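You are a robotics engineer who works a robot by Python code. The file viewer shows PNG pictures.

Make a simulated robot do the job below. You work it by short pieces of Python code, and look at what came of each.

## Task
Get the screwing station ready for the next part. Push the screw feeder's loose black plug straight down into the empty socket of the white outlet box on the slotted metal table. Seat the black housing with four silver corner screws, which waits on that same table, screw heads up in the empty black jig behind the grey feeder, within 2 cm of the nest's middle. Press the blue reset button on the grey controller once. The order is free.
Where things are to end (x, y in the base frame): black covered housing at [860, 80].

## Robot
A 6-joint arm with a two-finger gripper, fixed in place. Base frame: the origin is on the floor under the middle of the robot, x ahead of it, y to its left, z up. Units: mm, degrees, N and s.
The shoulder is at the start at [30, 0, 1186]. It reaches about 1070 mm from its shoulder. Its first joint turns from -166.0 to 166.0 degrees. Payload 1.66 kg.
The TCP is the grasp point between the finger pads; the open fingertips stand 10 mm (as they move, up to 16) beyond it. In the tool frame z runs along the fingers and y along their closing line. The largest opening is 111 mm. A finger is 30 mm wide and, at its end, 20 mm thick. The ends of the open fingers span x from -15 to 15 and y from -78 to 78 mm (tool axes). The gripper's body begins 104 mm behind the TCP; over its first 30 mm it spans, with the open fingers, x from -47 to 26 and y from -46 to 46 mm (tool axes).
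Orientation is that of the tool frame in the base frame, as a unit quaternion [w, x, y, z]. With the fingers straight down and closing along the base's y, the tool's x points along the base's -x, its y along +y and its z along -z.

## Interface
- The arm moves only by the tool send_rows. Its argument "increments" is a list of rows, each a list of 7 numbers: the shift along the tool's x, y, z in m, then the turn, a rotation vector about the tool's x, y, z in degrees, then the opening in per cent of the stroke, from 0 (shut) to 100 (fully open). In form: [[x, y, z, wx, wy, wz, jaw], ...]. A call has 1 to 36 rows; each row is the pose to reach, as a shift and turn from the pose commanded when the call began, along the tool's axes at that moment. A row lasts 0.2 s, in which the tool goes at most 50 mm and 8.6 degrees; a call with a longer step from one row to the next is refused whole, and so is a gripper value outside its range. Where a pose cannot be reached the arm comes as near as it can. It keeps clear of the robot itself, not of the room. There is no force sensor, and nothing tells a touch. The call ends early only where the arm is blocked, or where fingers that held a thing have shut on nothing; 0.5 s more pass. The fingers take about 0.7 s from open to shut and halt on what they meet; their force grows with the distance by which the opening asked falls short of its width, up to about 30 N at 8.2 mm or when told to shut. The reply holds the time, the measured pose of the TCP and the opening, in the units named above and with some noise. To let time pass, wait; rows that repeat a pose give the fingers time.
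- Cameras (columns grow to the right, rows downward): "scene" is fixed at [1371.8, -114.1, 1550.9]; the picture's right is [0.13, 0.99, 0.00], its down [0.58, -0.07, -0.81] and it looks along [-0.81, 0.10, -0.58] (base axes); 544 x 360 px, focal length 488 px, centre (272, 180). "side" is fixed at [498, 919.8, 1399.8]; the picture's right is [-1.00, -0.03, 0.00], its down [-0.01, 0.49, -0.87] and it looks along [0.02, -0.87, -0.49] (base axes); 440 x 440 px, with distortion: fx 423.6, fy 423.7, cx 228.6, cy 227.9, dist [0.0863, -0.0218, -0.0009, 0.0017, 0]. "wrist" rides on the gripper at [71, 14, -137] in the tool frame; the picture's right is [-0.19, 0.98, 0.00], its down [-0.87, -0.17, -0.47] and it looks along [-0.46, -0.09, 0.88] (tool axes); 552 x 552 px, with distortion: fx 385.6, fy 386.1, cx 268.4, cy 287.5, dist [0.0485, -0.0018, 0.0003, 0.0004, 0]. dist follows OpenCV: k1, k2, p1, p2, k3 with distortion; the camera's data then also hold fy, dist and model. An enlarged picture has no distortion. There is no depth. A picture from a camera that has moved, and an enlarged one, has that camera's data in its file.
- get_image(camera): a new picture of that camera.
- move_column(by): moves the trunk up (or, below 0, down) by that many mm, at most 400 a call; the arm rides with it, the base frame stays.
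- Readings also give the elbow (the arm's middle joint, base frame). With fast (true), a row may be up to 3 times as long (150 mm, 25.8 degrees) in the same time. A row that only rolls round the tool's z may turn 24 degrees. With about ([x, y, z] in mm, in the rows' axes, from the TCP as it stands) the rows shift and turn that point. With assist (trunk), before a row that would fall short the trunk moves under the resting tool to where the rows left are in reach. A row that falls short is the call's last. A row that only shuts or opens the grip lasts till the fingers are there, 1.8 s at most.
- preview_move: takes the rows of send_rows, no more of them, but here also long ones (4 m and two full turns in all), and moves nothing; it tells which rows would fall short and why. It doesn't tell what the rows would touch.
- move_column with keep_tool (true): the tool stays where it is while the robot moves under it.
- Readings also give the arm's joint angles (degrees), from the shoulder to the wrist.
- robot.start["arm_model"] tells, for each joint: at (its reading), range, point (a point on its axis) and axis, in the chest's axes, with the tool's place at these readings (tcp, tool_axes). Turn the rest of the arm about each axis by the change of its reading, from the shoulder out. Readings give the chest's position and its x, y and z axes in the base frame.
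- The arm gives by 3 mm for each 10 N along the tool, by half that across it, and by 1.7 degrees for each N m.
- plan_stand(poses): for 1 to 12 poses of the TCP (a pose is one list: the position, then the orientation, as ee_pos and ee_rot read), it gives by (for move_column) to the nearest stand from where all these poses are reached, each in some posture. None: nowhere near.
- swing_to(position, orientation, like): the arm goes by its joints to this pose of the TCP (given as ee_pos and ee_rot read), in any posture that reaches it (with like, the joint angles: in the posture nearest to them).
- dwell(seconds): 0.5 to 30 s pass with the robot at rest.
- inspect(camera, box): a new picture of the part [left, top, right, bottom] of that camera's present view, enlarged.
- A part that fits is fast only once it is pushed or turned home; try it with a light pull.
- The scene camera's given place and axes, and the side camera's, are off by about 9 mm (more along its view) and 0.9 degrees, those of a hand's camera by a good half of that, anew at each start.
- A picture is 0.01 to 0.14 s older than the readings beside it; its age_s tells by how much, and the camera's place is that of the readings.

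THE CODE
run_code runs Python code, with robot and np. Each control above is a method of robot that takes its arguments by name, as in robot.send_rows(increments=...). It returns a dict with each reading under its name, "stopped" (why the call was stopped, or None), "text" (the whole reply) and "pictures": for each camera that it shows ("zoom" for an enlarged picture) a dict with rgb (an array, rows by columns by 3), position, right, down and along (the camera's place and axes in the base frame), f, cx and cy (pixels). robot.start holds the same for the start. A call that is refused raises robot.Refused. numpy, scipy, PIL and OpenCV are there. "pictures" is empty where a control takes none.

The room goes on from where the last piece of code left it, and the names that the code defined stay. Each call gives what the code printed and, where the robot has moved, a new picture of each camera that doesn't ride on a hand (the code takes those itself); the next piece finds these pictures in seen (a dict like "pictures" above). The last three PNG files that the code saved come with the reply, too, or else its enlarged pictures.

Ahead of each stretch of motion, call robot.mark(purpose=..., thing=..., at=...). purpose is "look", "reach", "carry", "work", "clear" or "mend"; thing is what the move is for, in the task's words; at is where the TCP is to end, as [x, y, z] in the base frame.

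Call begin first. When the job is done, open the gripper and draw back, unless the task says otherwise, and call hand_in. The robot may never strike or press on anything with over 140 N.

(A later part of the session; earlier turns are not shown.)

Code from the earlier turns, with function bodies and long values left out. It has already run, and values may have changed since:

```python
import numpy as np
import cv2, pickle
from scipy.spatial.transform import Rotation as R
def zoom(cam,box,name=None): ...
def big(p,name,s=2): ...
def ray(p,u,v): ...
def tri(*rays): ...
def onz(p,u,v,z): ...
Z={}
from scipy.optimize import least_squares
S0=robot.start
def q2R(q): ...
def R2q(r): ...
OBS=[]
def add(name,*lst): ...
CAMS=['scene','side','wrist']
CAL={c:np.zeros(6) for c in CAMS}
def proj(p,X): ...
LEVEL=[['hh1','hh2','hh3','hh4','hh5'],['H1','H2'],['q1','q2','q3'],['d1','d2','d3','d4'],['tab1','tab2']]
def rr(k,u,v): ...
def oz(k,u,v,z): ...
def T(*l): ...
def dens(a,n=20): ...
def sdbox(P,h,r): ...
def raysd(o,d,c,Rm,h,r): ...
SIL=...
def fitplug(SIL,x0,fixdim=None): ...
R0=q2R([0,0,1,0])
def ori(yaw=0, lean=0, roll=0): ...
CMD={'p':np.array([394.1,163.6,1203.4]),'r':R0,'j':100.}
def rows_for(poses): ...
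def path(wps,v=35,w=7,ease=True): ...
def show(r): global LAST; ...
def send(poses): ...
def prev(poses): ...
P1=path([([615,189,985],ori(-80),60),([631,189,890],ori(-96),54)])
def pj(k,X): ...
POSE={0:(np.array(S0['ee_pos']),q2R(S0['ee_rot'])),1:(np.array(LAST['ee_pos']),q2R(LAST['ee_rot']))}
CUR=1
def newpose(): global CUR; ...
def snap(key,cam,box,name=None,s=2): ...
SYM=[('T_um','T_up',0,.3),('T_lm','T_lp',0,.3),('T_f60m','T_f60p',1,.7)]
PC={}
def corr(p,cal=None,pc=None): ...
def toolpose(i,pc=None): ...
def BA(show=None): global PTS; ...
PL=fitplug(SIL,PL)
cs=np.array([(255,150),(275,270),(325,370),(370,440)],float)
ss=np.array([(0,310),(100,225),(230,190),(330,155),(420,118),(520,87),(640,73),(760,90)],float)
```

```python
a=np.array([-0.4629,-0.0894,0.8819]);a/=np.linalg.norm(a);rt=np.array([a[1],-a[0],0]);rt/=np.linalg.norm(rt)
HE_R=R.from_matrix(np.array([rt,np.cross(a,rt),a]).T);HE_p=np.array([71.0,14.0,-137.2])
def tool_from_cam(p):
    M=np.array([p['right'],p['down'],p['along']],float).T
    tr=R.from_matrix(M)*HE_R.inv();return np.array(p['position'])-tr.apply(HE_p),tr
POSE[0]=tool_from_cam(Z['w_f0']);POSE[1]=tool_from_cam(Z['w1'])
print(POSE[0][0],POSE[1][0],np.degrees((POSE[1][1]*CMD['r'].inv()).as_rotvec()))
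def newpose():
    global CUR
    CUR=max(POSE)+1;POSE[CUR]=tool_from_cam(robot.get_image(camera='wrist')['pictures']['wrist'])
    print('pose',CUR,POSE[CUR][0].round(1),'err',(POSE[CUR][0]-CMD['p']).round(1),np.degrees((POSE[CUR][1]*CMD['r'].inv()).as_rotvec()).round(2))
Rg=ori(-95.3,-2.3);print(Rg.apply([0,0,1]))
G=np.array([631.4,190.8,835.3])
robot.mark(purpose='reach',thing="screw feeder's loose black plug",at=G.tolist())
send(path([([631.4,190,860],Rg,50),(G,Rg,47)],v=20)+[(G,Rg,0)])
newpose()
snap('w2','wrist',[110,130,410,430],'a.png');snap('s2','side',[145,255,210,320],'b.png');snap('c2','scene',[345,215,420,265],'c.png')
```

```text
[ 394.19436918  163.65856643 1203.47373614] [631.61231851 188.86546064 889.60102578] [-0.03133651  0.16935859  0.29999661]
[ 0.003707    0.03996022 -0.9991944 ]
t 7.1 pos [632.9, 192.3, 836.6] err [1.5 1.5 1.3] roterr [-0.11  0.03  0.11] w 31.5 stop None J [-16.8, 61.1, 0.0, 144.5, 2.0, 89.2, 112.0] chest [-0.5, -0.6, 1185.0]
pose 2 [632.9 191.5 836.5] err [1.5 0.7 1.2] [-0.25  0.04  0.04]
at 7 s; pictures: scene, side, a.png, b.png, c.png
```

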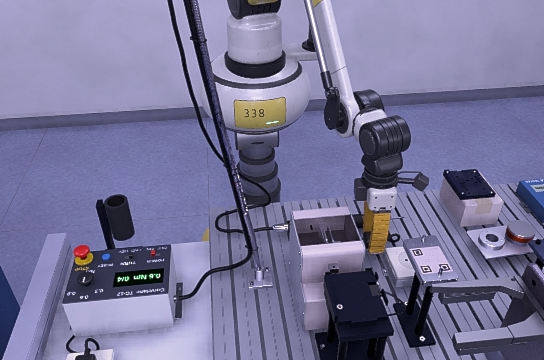

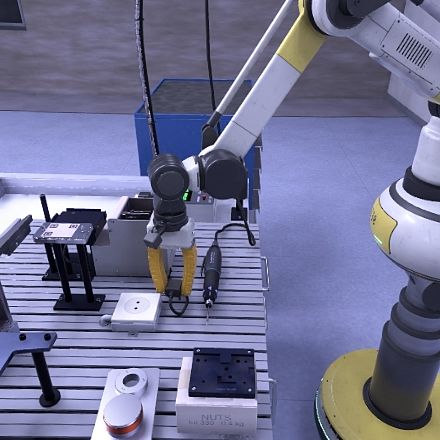

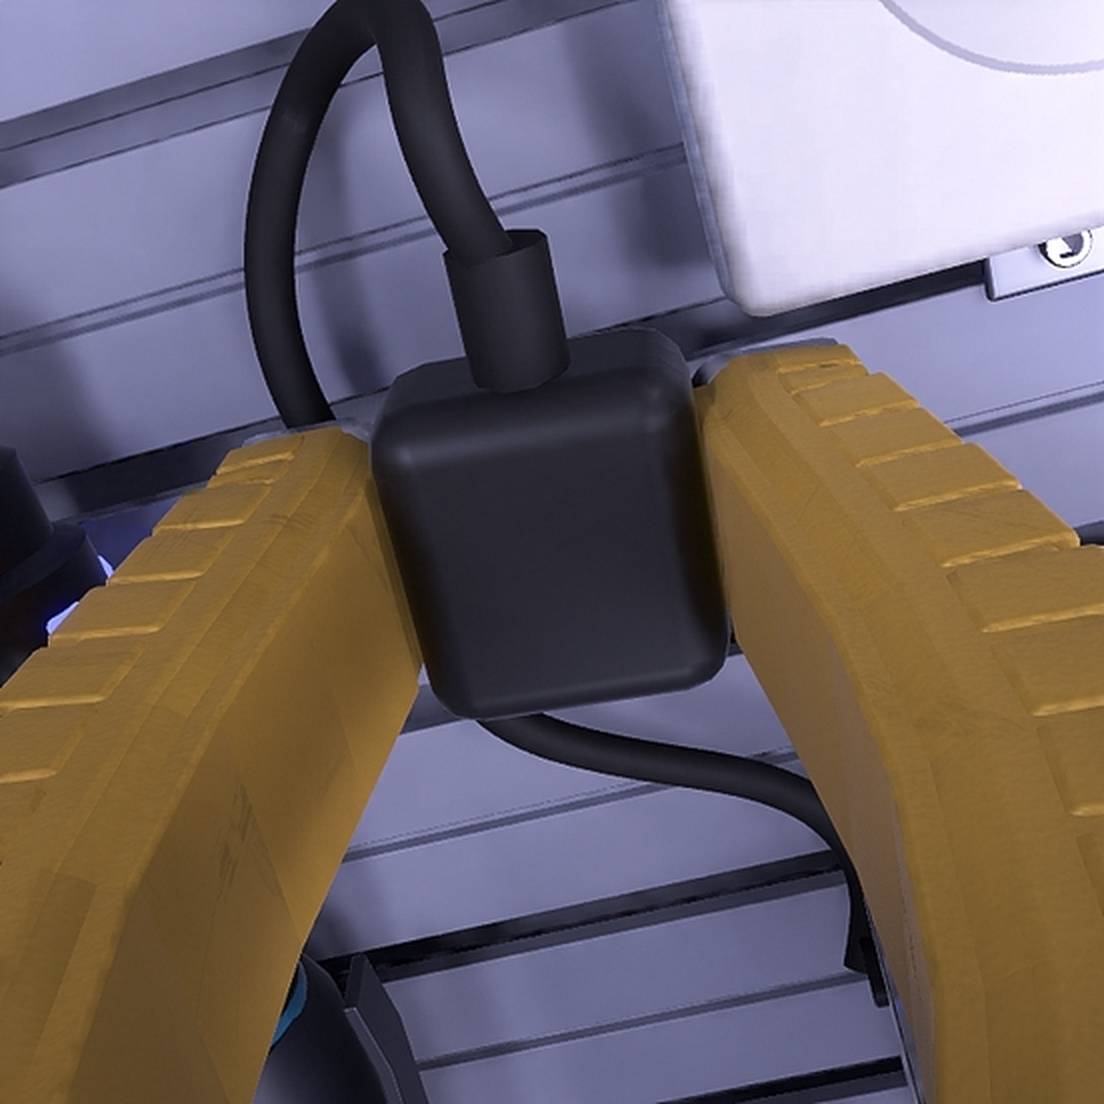

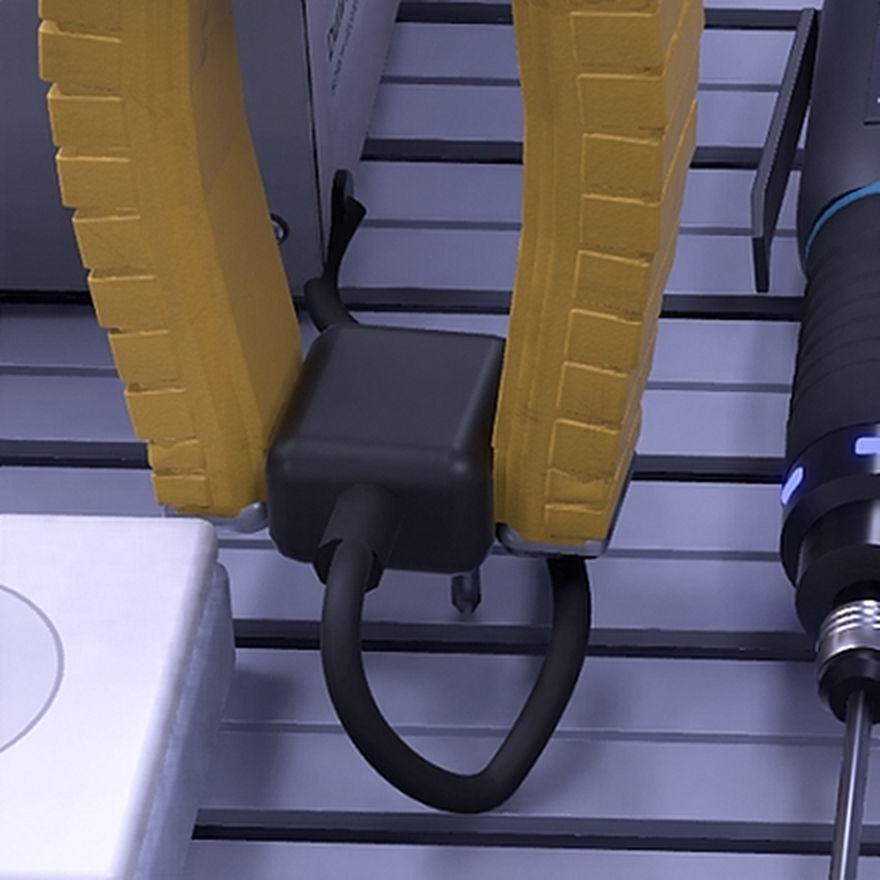

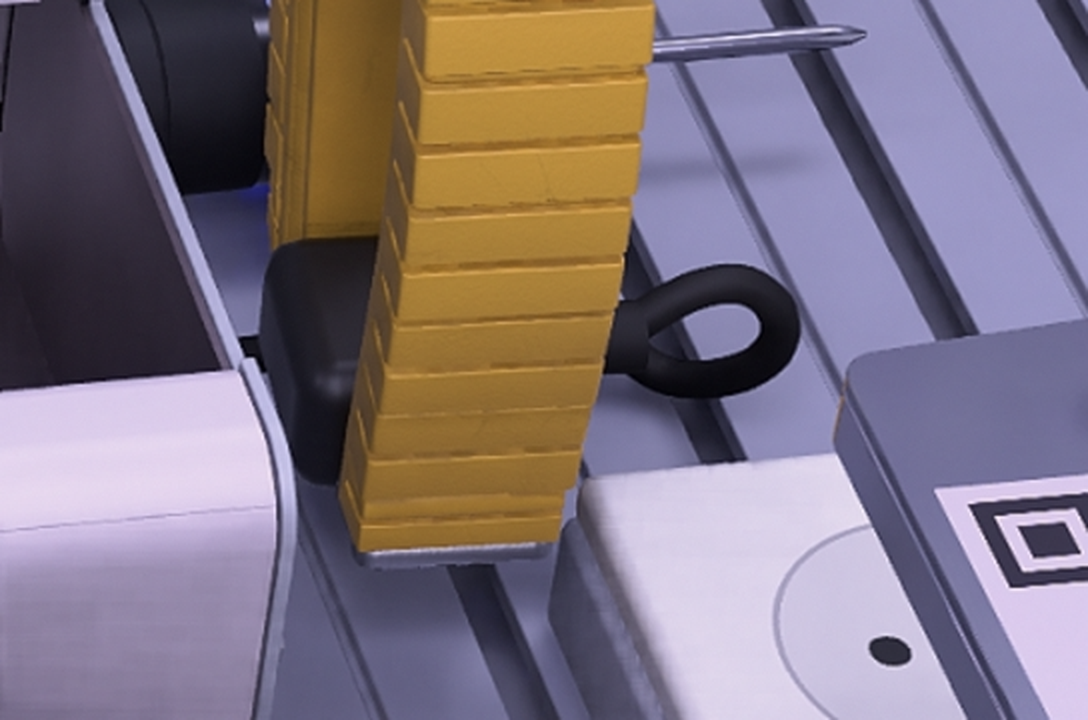

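```python
SIL2={'w2':[(420,366),(600,333),(645,327),(683,355),(700,440),(718,550),(729,630),(715,678),(660,696),(560,711),(470,720),(435,695),(410,620),(385,520),(372,440),(384,395)],
's2':[(350,324),(430,330),(495,336),(315,345),(290,400),(268,455),(270,520),(290,560),(420,571),(470,571)],
'c2':[(310,239),(370,237),(275,255),(261,310),(270,380),(292,455),(320,483)]}
PL2=fitplug(SIL2,PL,fixdim=[35.8,39.6,23.9,6])
tp,tr=POSE[2]
Rp=R.from_euler('ZYX',PL2[3:6],degrees=True)
inh_p=tr.inv().apply(PL2[:3]-tp);inh_R=tr.inv()*Rp
print('in hand',inh_p.round(2))
Rt=R.from_euler('z',90,degrees=True)*inh_R.inv();print(np.degrees((Rt*R0.inv()).as_rotvec()))
SC=(PTS['H1']+PTS['H2'])/2
tgt=SC+[0,0,12]-Rt.apply(inh_p);print('seated TCP',tgt)
print('pin',oz('s2',467,607,796.4), PL2[:3]+Rp.apply([-9.5,0,-30.5]))
```

```text
[632.32 191.15 826.75  -4.93  -0.87   3.07] rms 0.22
in hand [-0.74 -0.52  9.69]
[-0.87199599 -1.03102343 -0.36411461]
seated TCP [699.5372124  250.62925882 849.1768358 ]
pin [623.  193.  796.4] [623.45790673 193.55967338 796.15384113]
at 7 s; pictures: none, as the robot has not moved
```

```python
robot.mark(purpose='carry',thing="screw feeder's loose black plug",at=[699.5,250.6,875])
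P=path([([634,193,872],ori(-88,-2),0),([650,208,893],ori(-66,-1),0),([692,243,893],ori(-14,0),0),([699.5,250.6,875],Rt,0)],v=22,w=7)
prev(P)
send(P);newpose()
snap('w3','wrist',[110,90,410,390],'a.png');snap('s3','side',[108,262,168,322],'b.png');snap('c3','scene',[372,222,447,272],'c.png')
```

```text
17 every row is in reach
t 11.0 pos [699.3, 250.6, 875.2] err [-0.2  0.   0.2] roterr [-0.16 -0.11  0.13] w 31.0 stop None J [-21.0, 65.8, 0.0, 128.4, -1.3, 89.3, 21.1] chest [-0.3, -0.5, 1185.0]
pose 3 [701.  250.1 875.2] err [ 1.5 -0.5  0.2] [-0.1  -0.1   0.15]
at 11 s; pictures: scene, side, a.png, b.png, c.png
```

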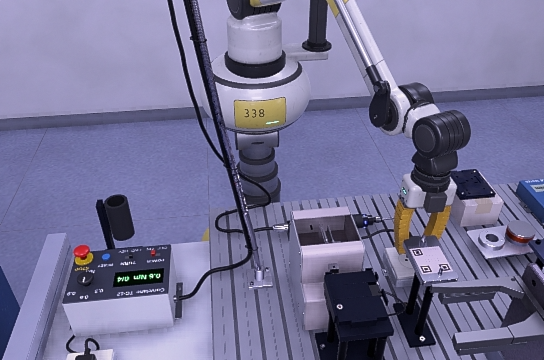

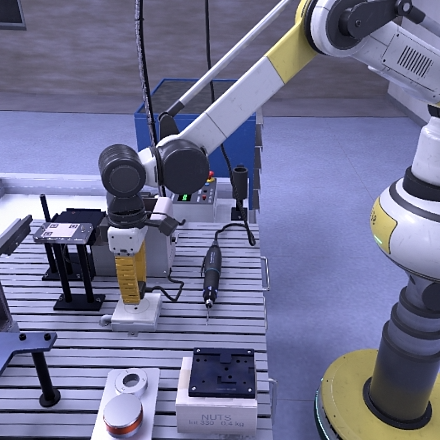

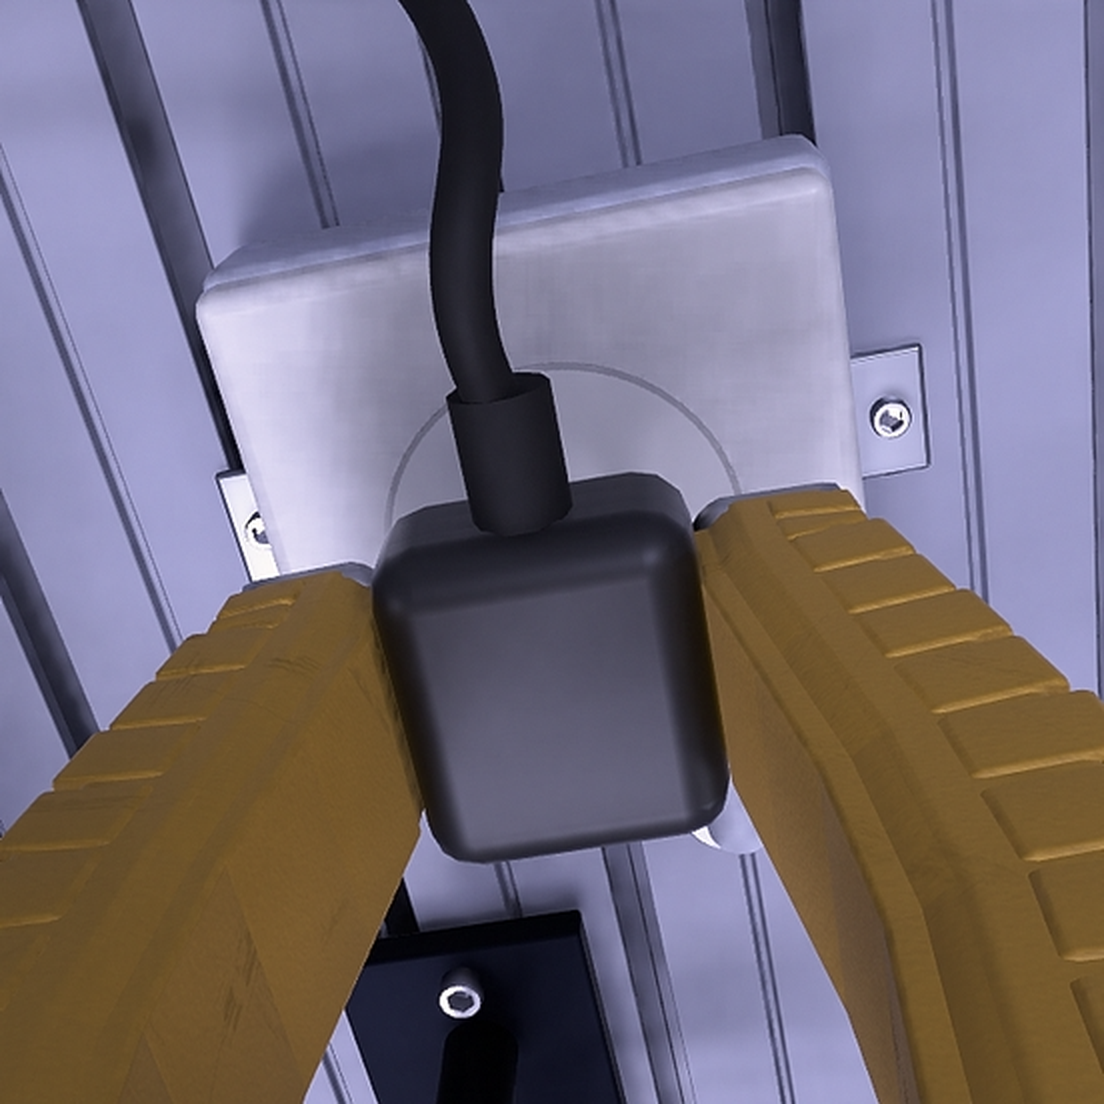

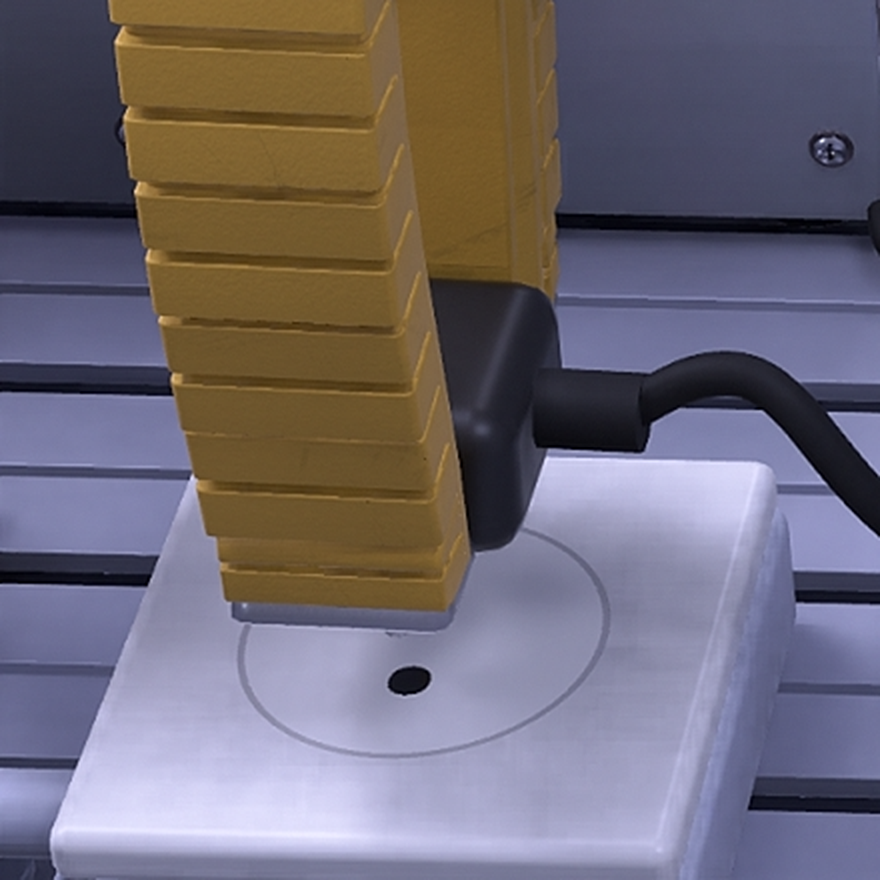

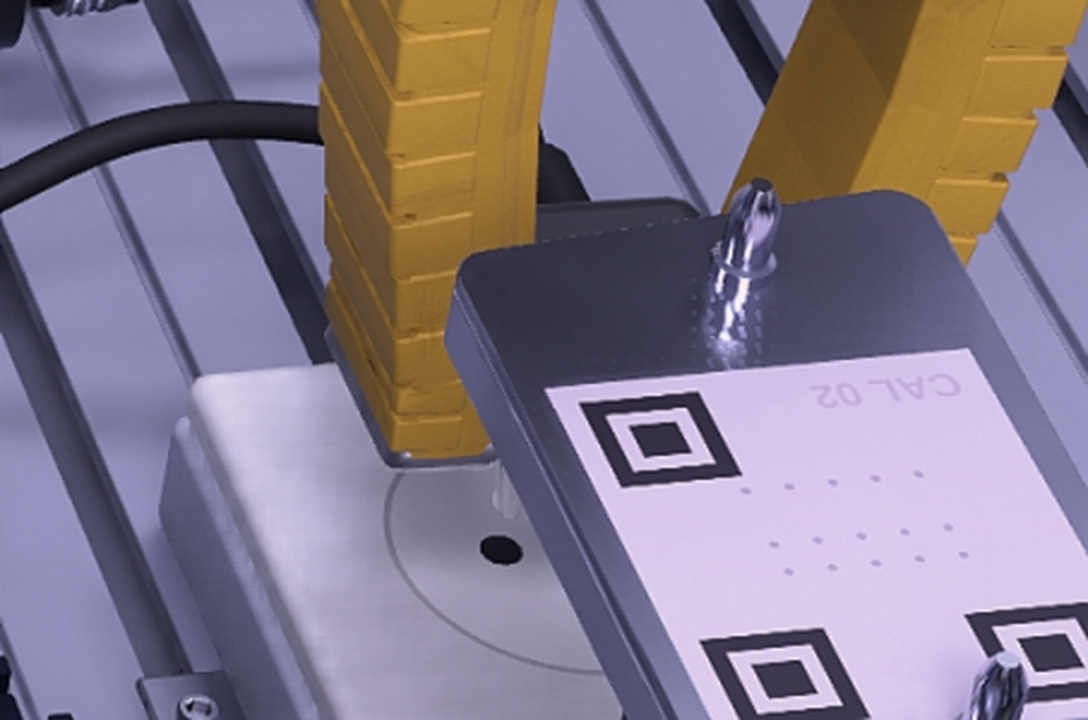

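```python
add('tab2',('w3',891,419));add('tab1',('w2',1066,245));add('H2',('s3',409,680));add('H1',('c3',501,549.5))
OBS[:]=[o for o in OBS if not (o[0]=='fs2' and o[1]=='w1') and not (o[0]=='sdtip' and o[1]=='w_f0') and o[0]!='fs2']
LEVEL[:]=[L for L in LEVEL if 'fs2' not in L]
add('qs',('w3',460,1000),('w_plug',405,812),('c_j',876,387))
BA(['T_f','H','hA','hD','jdot','reset'])
for z in (833,835,837): print(z,oz('s3',397,631,z)-PTS['H2'].round(1),oz('c3',506,513,z)-PTS['H1'].round(1))
print(pj('s3',PTS['H2']),pj('c3',PTS['H1']))
SIL3={'w3':[(420,509),(600,477),(645,473),(681,494),(700,585),(718,695),(729,780),(715,820),(660,838),(560,853),(470,863),(437,838),(410,760),(385,665),(373,585),(386,538)],
's3':[(440,280),(510,283),(545,298),(558,335),(545,465),(525,520),(505,546),(480,550)],'c3':[(600,200),(665,197),(690,207)]}
PL3=fitplug(SIL3,[700,250,865,90,0,0],fixdim=[35.8,39.6,23.9,6])
tp,tr=toolpose(3);print('by hand',tp+tr.apply(inh_p))
Rp=R.from_euler('ZYX',PL3[3:6],degrees=True)
for s_ in(-9.5,9.5): print(PL3[:3]+Rp.apply([s_,0,-30.5]))
ring=np.array([oz('w3',u,v,PTS['H1'][2]) for u,v in [(389,510),(400,465),(440,408),(560,366),(620,373),(680,405),(720,450),(737,490)]])
A=np.c_[2*ring[:,:2],np.ones(len(ring))];c=np.linalg.lstsq(A,(ring[:,:2]**2).sum(1),rcond=None)[0];print('ring',c[:2],np.sqrt(c[2]+c[0]**2+c[1]**2))
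```

```text
scene [-1.63  0.14  0.23 -0.58 -0.4   0.13] [2.43 3.16 3.04 0.13 0.14 0.15]
side [-0.09  3.79  5.86 -0.14  0.08 -0.28] [2.39 3.14 2.58 0.12 0.17 0.08]
wrist [ 1.74  1.07 -2.48  0.08  0.31 -0.36] [0.53 1.52 2.78 0.1  0.1  0.16]
{0: [-0.0, 0.07, 0.01, 0.01, 0.02, 0.06], 1: [-0.05, -0.13, -0.1, -0.01, 0.0, -0.02], 2: [0.04, 0.05, -0.0, 0.0, -0.0, 0.0], 3: [0.02, 0.01, 0.11, 0.0, -0.01, -0.02]}
H1 [701.  241.1 827.4] [0.4 0.4 3.2]
H2 [701.1 260.  827.4] [0.5 0.5 3.2]
T_f60m [ 13.5 -32.5  15.3] [0.6 0.3 3.2]
T_f60p [13.4 32.7 14.8] [0.6 0.4 3.2]
hA [476.9 415.2 875.9] [0.7 0.7 3.2]
hD [560.1 484.8 871. ] [0.8 0.7 3.3]
jdot [881.3  50.4 930.5] [0.9 0.8 3.1]
reset [ 604.8 -372.9  822.4] [1.9 1.9 3.5]
833 [ 1.8 -3.5  5.6] [-1.4  0.5  5.6]
835 [ 1.1 -1.2  7.6] [ 0.5 -0.5  7.6]
837 [0.3 1.2 9.6] [ 2.3 -1.5  9.6]
[408.8 679.8] [499.8 548.8]
[701.07 250.03 865.91  89.51   0.02  -0.57] rms 0.17
by hand [701.98020471 249.46044876 865.62961512]
[701.29570263 240.51787972 835.41615091]
[701.45699373 259.51719434 835.41074945]
ring [700.65528563 250.05850554] 24.750273156757245
at 11 s; pictures: none, as the robot has not moved
```

```python
robot.mark(purpose='work',thing="black plug into the socket of the white outlet box",at=[698.9,251.2,848.7])
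send([(np.array([698.9,251.2,z]),Rt,0) for z in (872,869,866,863,859,855,851,848,845,843)]);newpose()
snap('w4','wrist',[110,90,410,390],'a.png');snap('s4','side',[108,268,168,328],'b.png');snap('c4','scene',[372,228,447,278],'c.png')
```

```text
t 13.2 pos [700.6, 250.3, 849.8] err [ 1.7 -0.9  6.8] roterr [-0.05  0.12  0.48] w 36.8 stop None J [-20.9, 68.7, 0.0, 130.0, -1.2, 89.5, 20.8] chest [0.5, 0.5, 1186.1]
pose 4 [699.7 248.7 850.6] err [ 0.8 -2.5  7.6] [-0.06  0.09  0.32]
at 13 s; pictures: scene, side, a.png, b.png, c.png
```

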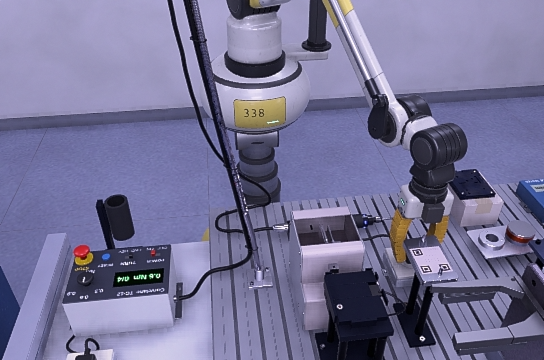

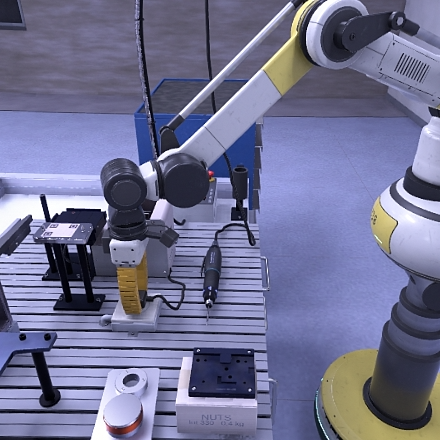

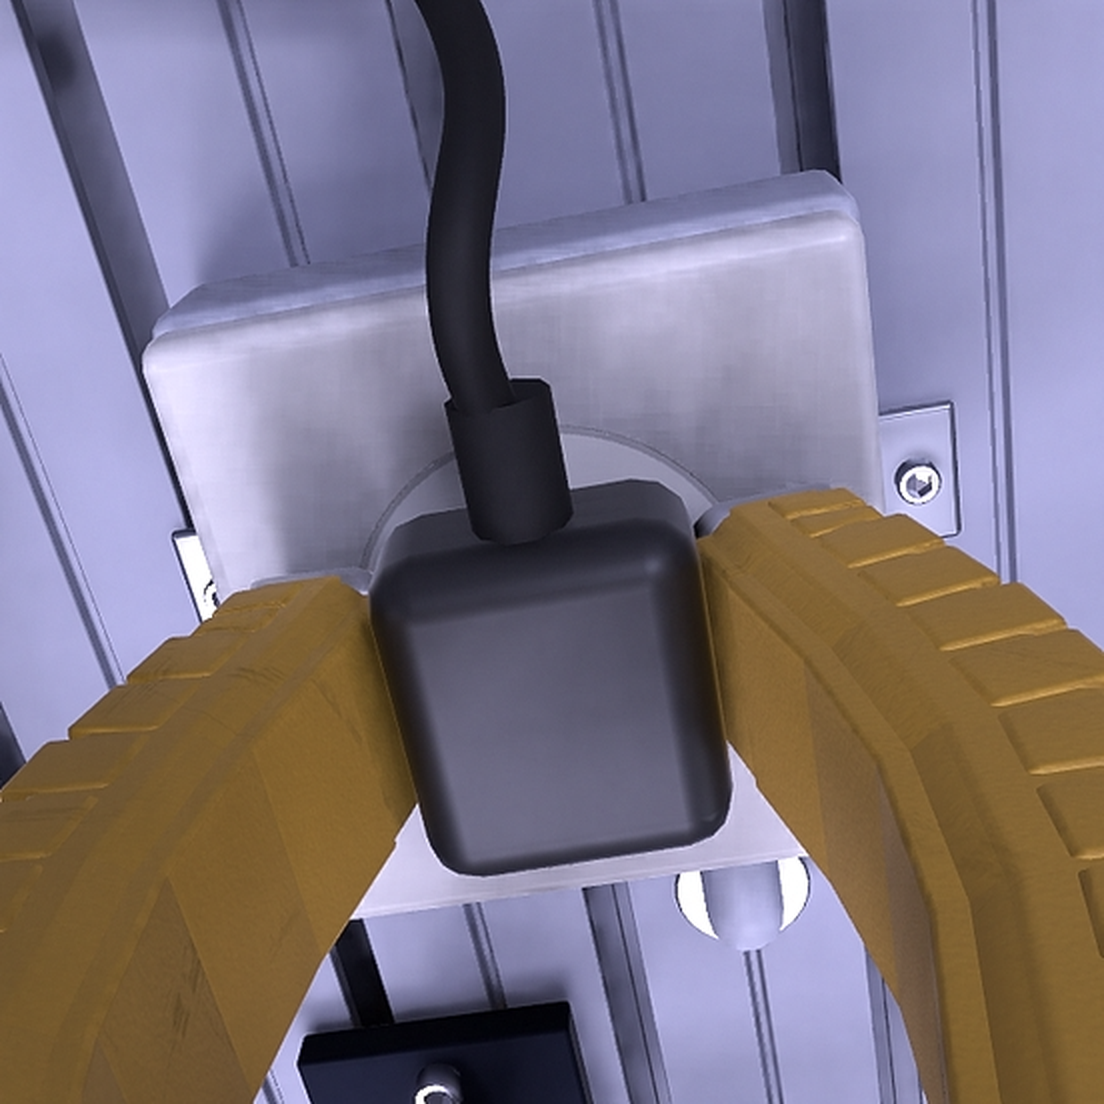

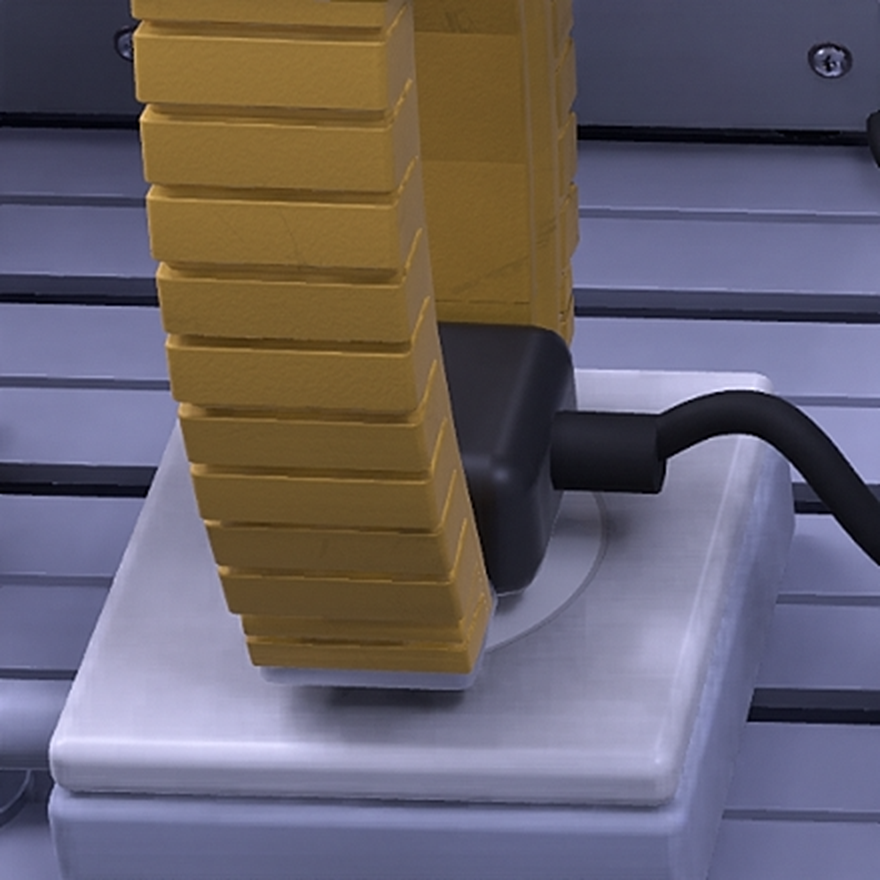

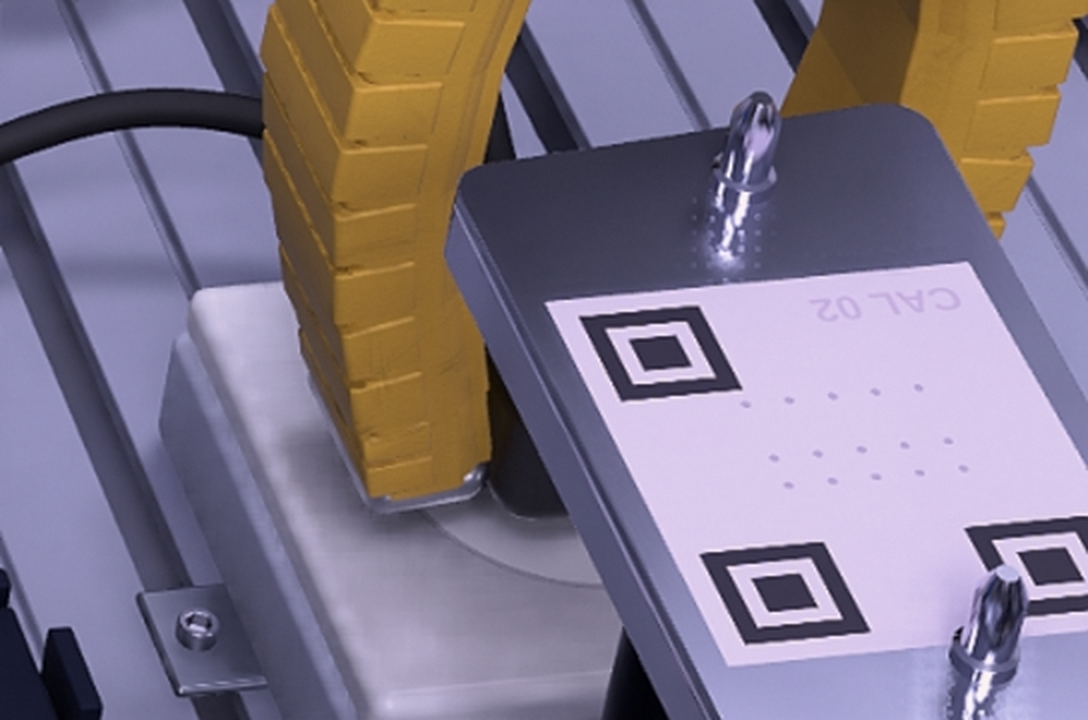

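```python
SIL4={'w4':[(420,517),(600,484),(645,480),(682,502),(702,595),(720,705),(732,792),(717,831),(660,850),(560,865),(470,875),(435,850),(408,770),(383,675),(370,595),(384,547)],
's4':[(450,322),(520,325),(560,340),(574,380),(560,505),(541,565),(520,591),(498,595)],'c4':[(495,490),(515,514),(545,518)]}
PL4=fitplug(SIL4,[700,250,840,90,0,0],fixdim=[35.8,39.6,23.9,6])
print('gap',PL4[2]-11.95-PTS['H1'][2],pj('w4',PTS['tab2']))
print(oz('s3',643,373,871)[0], T(('s3',643,373),('w3',447,396)),T(('s4',659,414),('w4',445,402)))
```

```text
[699.98 248.81 843.47  92.88  -2.46 -10.93] rms 0.54
gap 4.12311072605371 [935.8 483.1]
667.5 (array([667.1, 245.5, 869.6]), [0.8, 0.8]) (array([666.7, 243.7, 845.9]), [1.3, 1.3])
at 13 s; pictures: none, as the robot has not moved
```

```python
import inspect as _i
add('tab2',('w4',917,484));add('qs',('w4',436,1102))
PSIG=np.array([.8,.8,.6,.08,.08,.08])
def BA(show=None):
    global PTS
    names=sorted({o[0] for o in OBS});keys={o[1] for o in OBS};ids=sorted({Z[k]['pose'] for k in keys})
    X0=[]
    for n in names:
        rs=[]
        for m,k,u,v in OBS:
            if m==n:
                o,d=ray(corr(Z[k]),u,v)
                if n[:2]=='T_':
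                    tp,tr=toolpose(Z[k]['pose']);o,d=tr.inv().apply(o-tp),tr.inv().apply(d)
                rs.append((o,d))
        X0.append(tri(*rs)[0])
    n0=18+6*len(ids)
    x0=np.r_[np.concatenate([CAL[c] for c in CAMS]),np.concatenate([PC.get(i,np.zeros(6)) for i in ids]),np.concatenate(X0)]
    sig={'scene':[5,5,9,.55,.55,.55],'side':[5,5,9,.55,.55,.55],'wrist':[3,3,5,.3,.3,.3]}
    def f(x,sh=False):
        cal={c:x[6*i:6*i+6] for i,c in enumerate(CAMS)};pc={j:x[18+6*i:24+6*i] for i,j in enumerate(ids)}
        P=dict(zip(names,x[n0:].reshape(-1,3)))
        C={k:corr(Z[k],cal[Z[k]['cam']],pc) for k in keys};TP={i:toolpose(i,pc) for i in ids}
        r=[cal[c]/sig[c] for c in CAMS]+[pc[i]/PSIG for i in ids]
        for n,k,u,v in OBS:
            X=P[n]
            if n[:2]=='T_': tp,tr=TP[Z[k]['pose']];X=tp+tr.apply(X)
            dist=np.linalg.norm(X-C[k]['position'])
            e=(proj(C[k],X)-[u,v])/C[k]['f']*dist
            if sh and np.abs(e).max()>0.7: print('  res',n,k,e.round(1))
            r.append(e/np.hypot(0.2,0.7*dist/C[k]['f']))
        for a,b,ax,s_ in SYM:
            m=np.ones(3);m[ax]=-1;r.append((P[a]*m-P[b])/s_)
        r.append([((P['T_f60m'][2]+P['T_f60p'][2])/2-14.5)/1.0])
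        for L in LEVEL:
            z=np.array([P[n][2] for n in L if n in P]); r.append((z-z.mean())/0.3)
        return np.concatenate(r)
    s=least_squares(f,x0,loss='soft_l1',f_scale=2,max_nfev=12)
    f(s.x,True)
    for i,c in enumerate(CAMS): CAL[c]=s.x[6*i:6*i+6]
    for i,j in enumerate(ids): PC[j]=s.x[18+6*i:24+6*i]
    PTS=dict(zip(names,s.x[n0:].reshape(-1,3)))
    sd=np.sqrt(np.diag(np.linalg.inv(s.jac.T@s.jac)))
    for i,c in enumerate(CAMS): print(c,CAL[c].round(2),sd[6*i:6*i+6].round(2))
    print({j:PC[j].round(2).tolist() for j in ids})
    for i,n in enumerate(names):
        if show is None or any(n.startswith(a) for a in show): print(n,PTS[n].round(1),sd[n0+3*i:n0+3+3*i].round(1))
BA(['T_f','H','hA','hD','jdot','reset'])
PL3=fitplug(SIL3,[700,250,865,90,0,0],fixdim=[35.8,39.6,23.9,6])
PL4=fitplug(SIL4,[700,250,840,90,0,0],fixdim=[35.8,39.6,23.9,6])
print('gap',PL4[2]-11.95-PTS['H1'][2],toolpose(3)[0],toolpose(4)[0])
print(T(('s3',643,373),('w3',447,396)),T(('s4',659,414),('w4',445,402)))
```

```text
scene [-3.12 -0.01  0.79 -0.56 -0.34  0.18] [2.65 2.74 3.06 0.13 0.15 0.15]
side [-0.98  3.55  6.47 -0.12  0.13 -0.24] [2.48 2.06 2.63 0.12 0.17 0.1 ]
wrist [ 2.16  1.54 -2.84  0.09  0.2  -0.32] [0.59 0.83 1.18 0.12 0.12 0.17]
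{0: [0.02, 0.25, 0.03, -0.0, 0.03, 0.06], 1: [-0.04, -0.59, -0.35, -0.01, -0.01, -0.03], 2: [0.03, -0.21, 0.04, -0.0, -0.0, -0.0], 3: [-0.24, -0.65, 0.32, -0.0, -0.0, -0.04], 4: [0.21, 1.78, 0.02, 0.01, -0.0, 0.03]}
H1 [701.1 240.3 827.8] [0.6 0.6 1.2]
H2 [701.2 259.2 827.8] [0.6 0.6 1.2]
T_f60m [ 13.2 -32.5  14.7] [0.7 0.4 1. ]
T_f60p [13.2 32.8 14.2] [0.7 0.4 1. ]
hA [477.2 414.7 876.2] [0.8 0.8 1.3]
hD [560.5 484.2 871.3] [0.9 0.9 1.3]
jdot [881.   49.4 930.9] [1.  1.  1.3]
reset [ 604.1 -373.1  823. ] [2.  2.  1.8]
[701.16 249.4  866.4   89.53   0.12  -1.06] rms 0.17
[700.36 250.57 844.43  90.12   0.29  -0.61] rms 0.18
gap 4.681940476236832 [700.79687753 249.48132416 875.50406062] [699.95393    250.52752533 850.65355736]
(array([667.2, 244.9, 870.1]), [0.8, 0.8]) (array([666.3, 246. , 848.7]), [1.1, 1.1])
at 13 s; pictures: none, as the robot has not moved
```

```python
robot.mark(purpose='work',thing="black plug into the socket of the white outlet box",at=[699.3,251,845])
send([(np.array([699.3,251.0,z]),Rt,0) for z in (840,837.5,835,834)]);newpose()
snap('w5','wrist',[110,110,410,410],'a.png');snap('s5','side',[108,268,168,328],'b.png');snap('c5','scene',[372,228,447,278],'c.png')
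```

```text
t 15.0 pos [698.4, 248.8, 843.9] err [-0.9 -2.2  9.9] roterr [0.07 0.12 0.36] w 41.5 stop None J [-20.9, 69.6, 0.0, 130.4, -1.1, 89.6, 20.8] chest [0.3, 0.2, 1186.0]
pose 5 [700.3 250.7 843.5] err [ 1.  -0.3  9.5] [0.09 0.25 0.4 ]
at 15 s; pictures: scene, side, a.png, b.png, c.png
```

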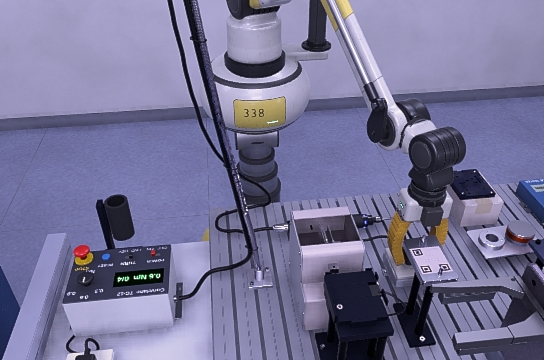

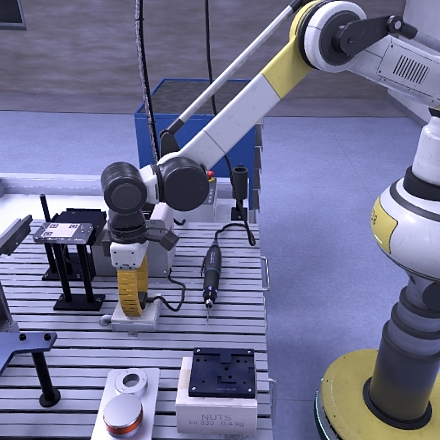

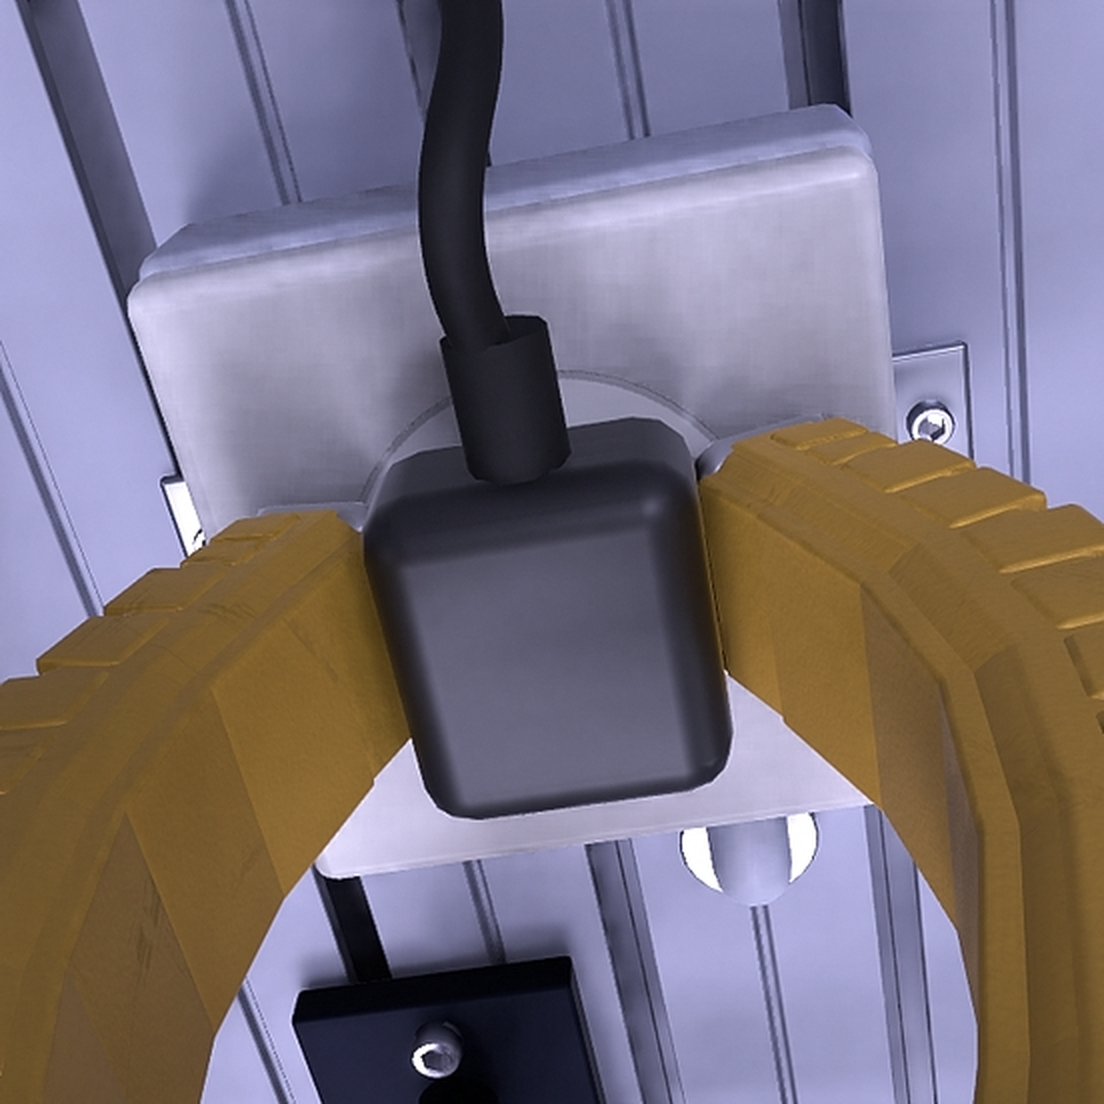

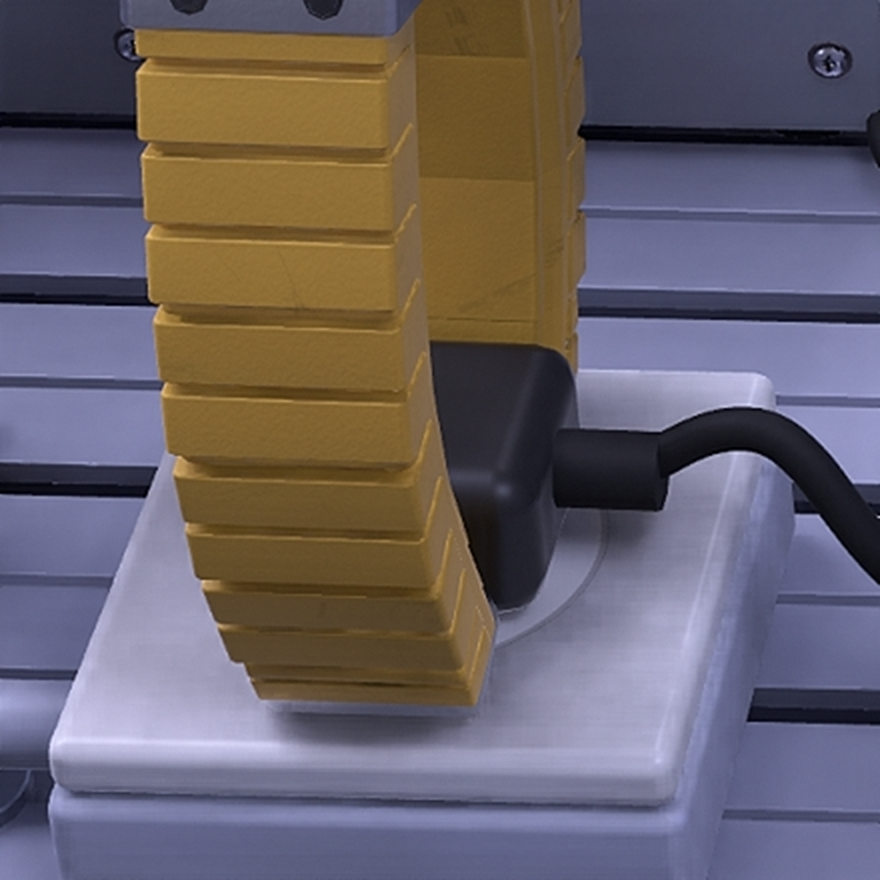

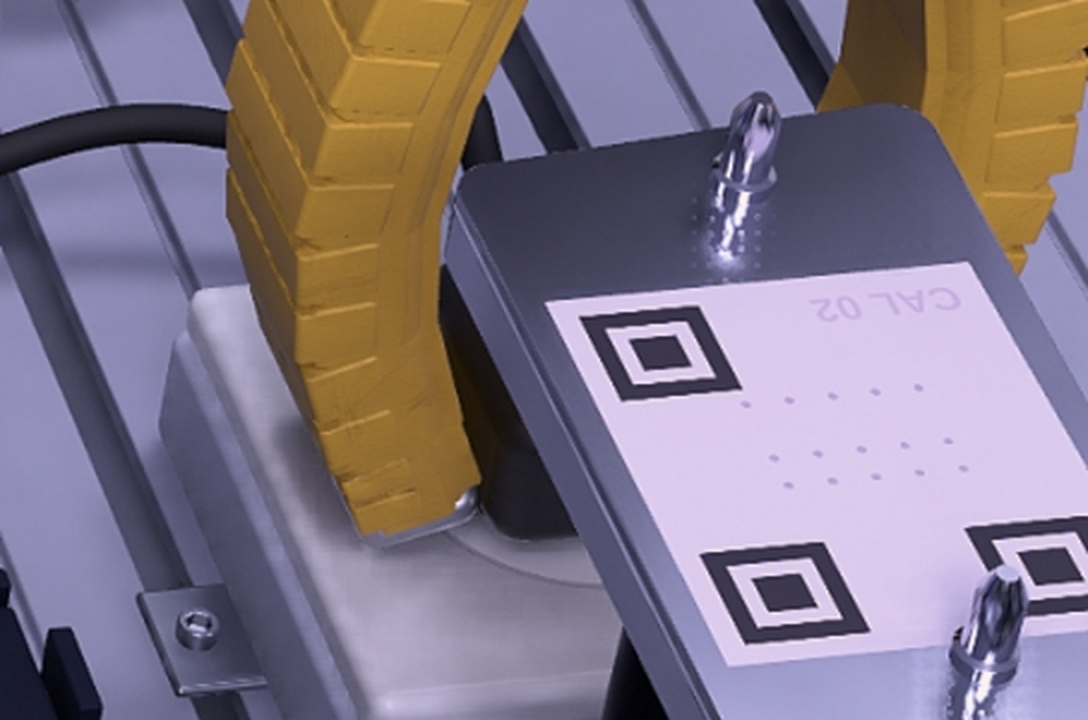

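```python
add('tab2',('w5',931,426));add('qs',('w5',434,1056))
BA(['H'])
SIL5={'w5':[(420,454),(600,421),(645,418),(681,440),(702,535),(721,645),(733,735),(717,775),(660,794),(560,809),(470,819),(432,793),(403,710),(378,612),(364,535),(379,484)],
's5':[(450,342),(520,345),(562,358),(577,398),(564,522),(545,583),(524,607),(500,612)],'c5':[(488,512),(508,535),(540,540)]}
PL5=fitplug(SIL5,[700,250,840,90,0,0],fixdim=[35.8,39.6,23.9,6])
print('gap',PL5[2]-11.95-PTS['H1'][2],toolpose(5)[0])
print(T(('s5',662,433),('w5',441,338)),T(('s4',659,414),('w4',445,402)))
```

```text
scene [-2.76  0.23  0.36 -0.55 -0.36  0.18] [2.62 2.74 2.98 0.13 0.15 0.15]
side [-0.82  3.56  5.92 -0.13  0.13 -0.26] [2.47 2.04 2.53 0.12 0.17 0.1 ]
wrist [ 2.06  1.52 -2.96  0.09  0.22 -0.35] [0.56 0.8  1.16 0.12 0.12 0.16]
{0: [-0.01, 0.29, 0.03, 0.0, 0.04, 0.06], 1: [-0.07, -0.53, -0.43, -0.01, -0.01, -0.03], 2: [-0.02, -0.13, 0.02, -0.0, -0.0, -0.0], 3: [-0.28, -0.41, 0.22, 0.0, 0.0, -0.05], 4: [0.17, 2.05, -0.09, 0.01, 0.0, 0.02], 5: [0.2, -0.48, 0.29, -0.02, -0.02, 0.02]}
H1 [701.  240.5 827.7] [0.6 0.5 1.2]
H2 [701.1 259.4 827.7] [0.6 0.6 1.2]
[700.67 250.03 840.6   90.42   0.07  -1.45] rms 0.17
gap 0.9866275501573227 [700.4659865  250.21846168 843.77220264]
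(array([666.5, 245.4, 844.8]), [0.8, 0.8]) (array([666.2, 246.2, 848.7]), [1.1, 1.1])
at 15 s; pictures: none, as the robot has not moved
```

```python
robot.mark(purpose='work',thing="black plug into the socket of the white outlet box",at=[699.5,251,841])
send([(np.array([699.5,251.0,z]),Rt,0) for z in (831.5,829)]);newpose()
snap('w6','wrist',[110,110,410,410],'a.png');snap('s6','side',[108,268,168,328],'b.png');snap('c6','scene',[372,228,447,278],'c.png')
def shift(k1,k2,box,m=12):
    l,t,r_,b=[int(v/2) for v in box]
    A=cv2.cvtColor(Z[k1]['rgb'],cv2.COLOR_RGB2GRAY)[t:b,l:r_];B=cv2.cvtColor(Z[k2]['rgb'],cv2.COLOR_RGB2GRAY)[t-m:b+m,l-m:r_+m]
    up=lambda a:cv2.resize(a,None,fx=4,fy=4,interpolation=cv2.INTER_CUBIC)
    M=cv2.matchTemplate(up(B),up(A),cv2.TM_CCOEFF_NORMED);_,v,_,loc=cv2.minMaxLoc(M)
    return (np.array(loc)/4-m)*2,round(v,3)
print(shift('s4','s5',(610,400,690,505)),shift('s5','s6',(610,415,690,525)))
```

```text
t 15.7 pos [698.9, 251.1, 843.9] err [-0.6  0.1 14.9] roterr [0.07 0.23 0.36] w 41.7 stop None J [-20.9, 69.8, 0.0, 130.4, -1.1, 89.6, 20.8] chest [-2.4, -0.0, 1186.7]
pose 6 [700.7 249.9 843.9] err [ 1.2 -1.1 14.9] [0.13 0.2  0.34]
(array([ 1.5, 17.5]), 0.983) (array([0., 0.]), 0.999)
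at 16 s; pictures: scene, side, a.png, b.png, c.png
```

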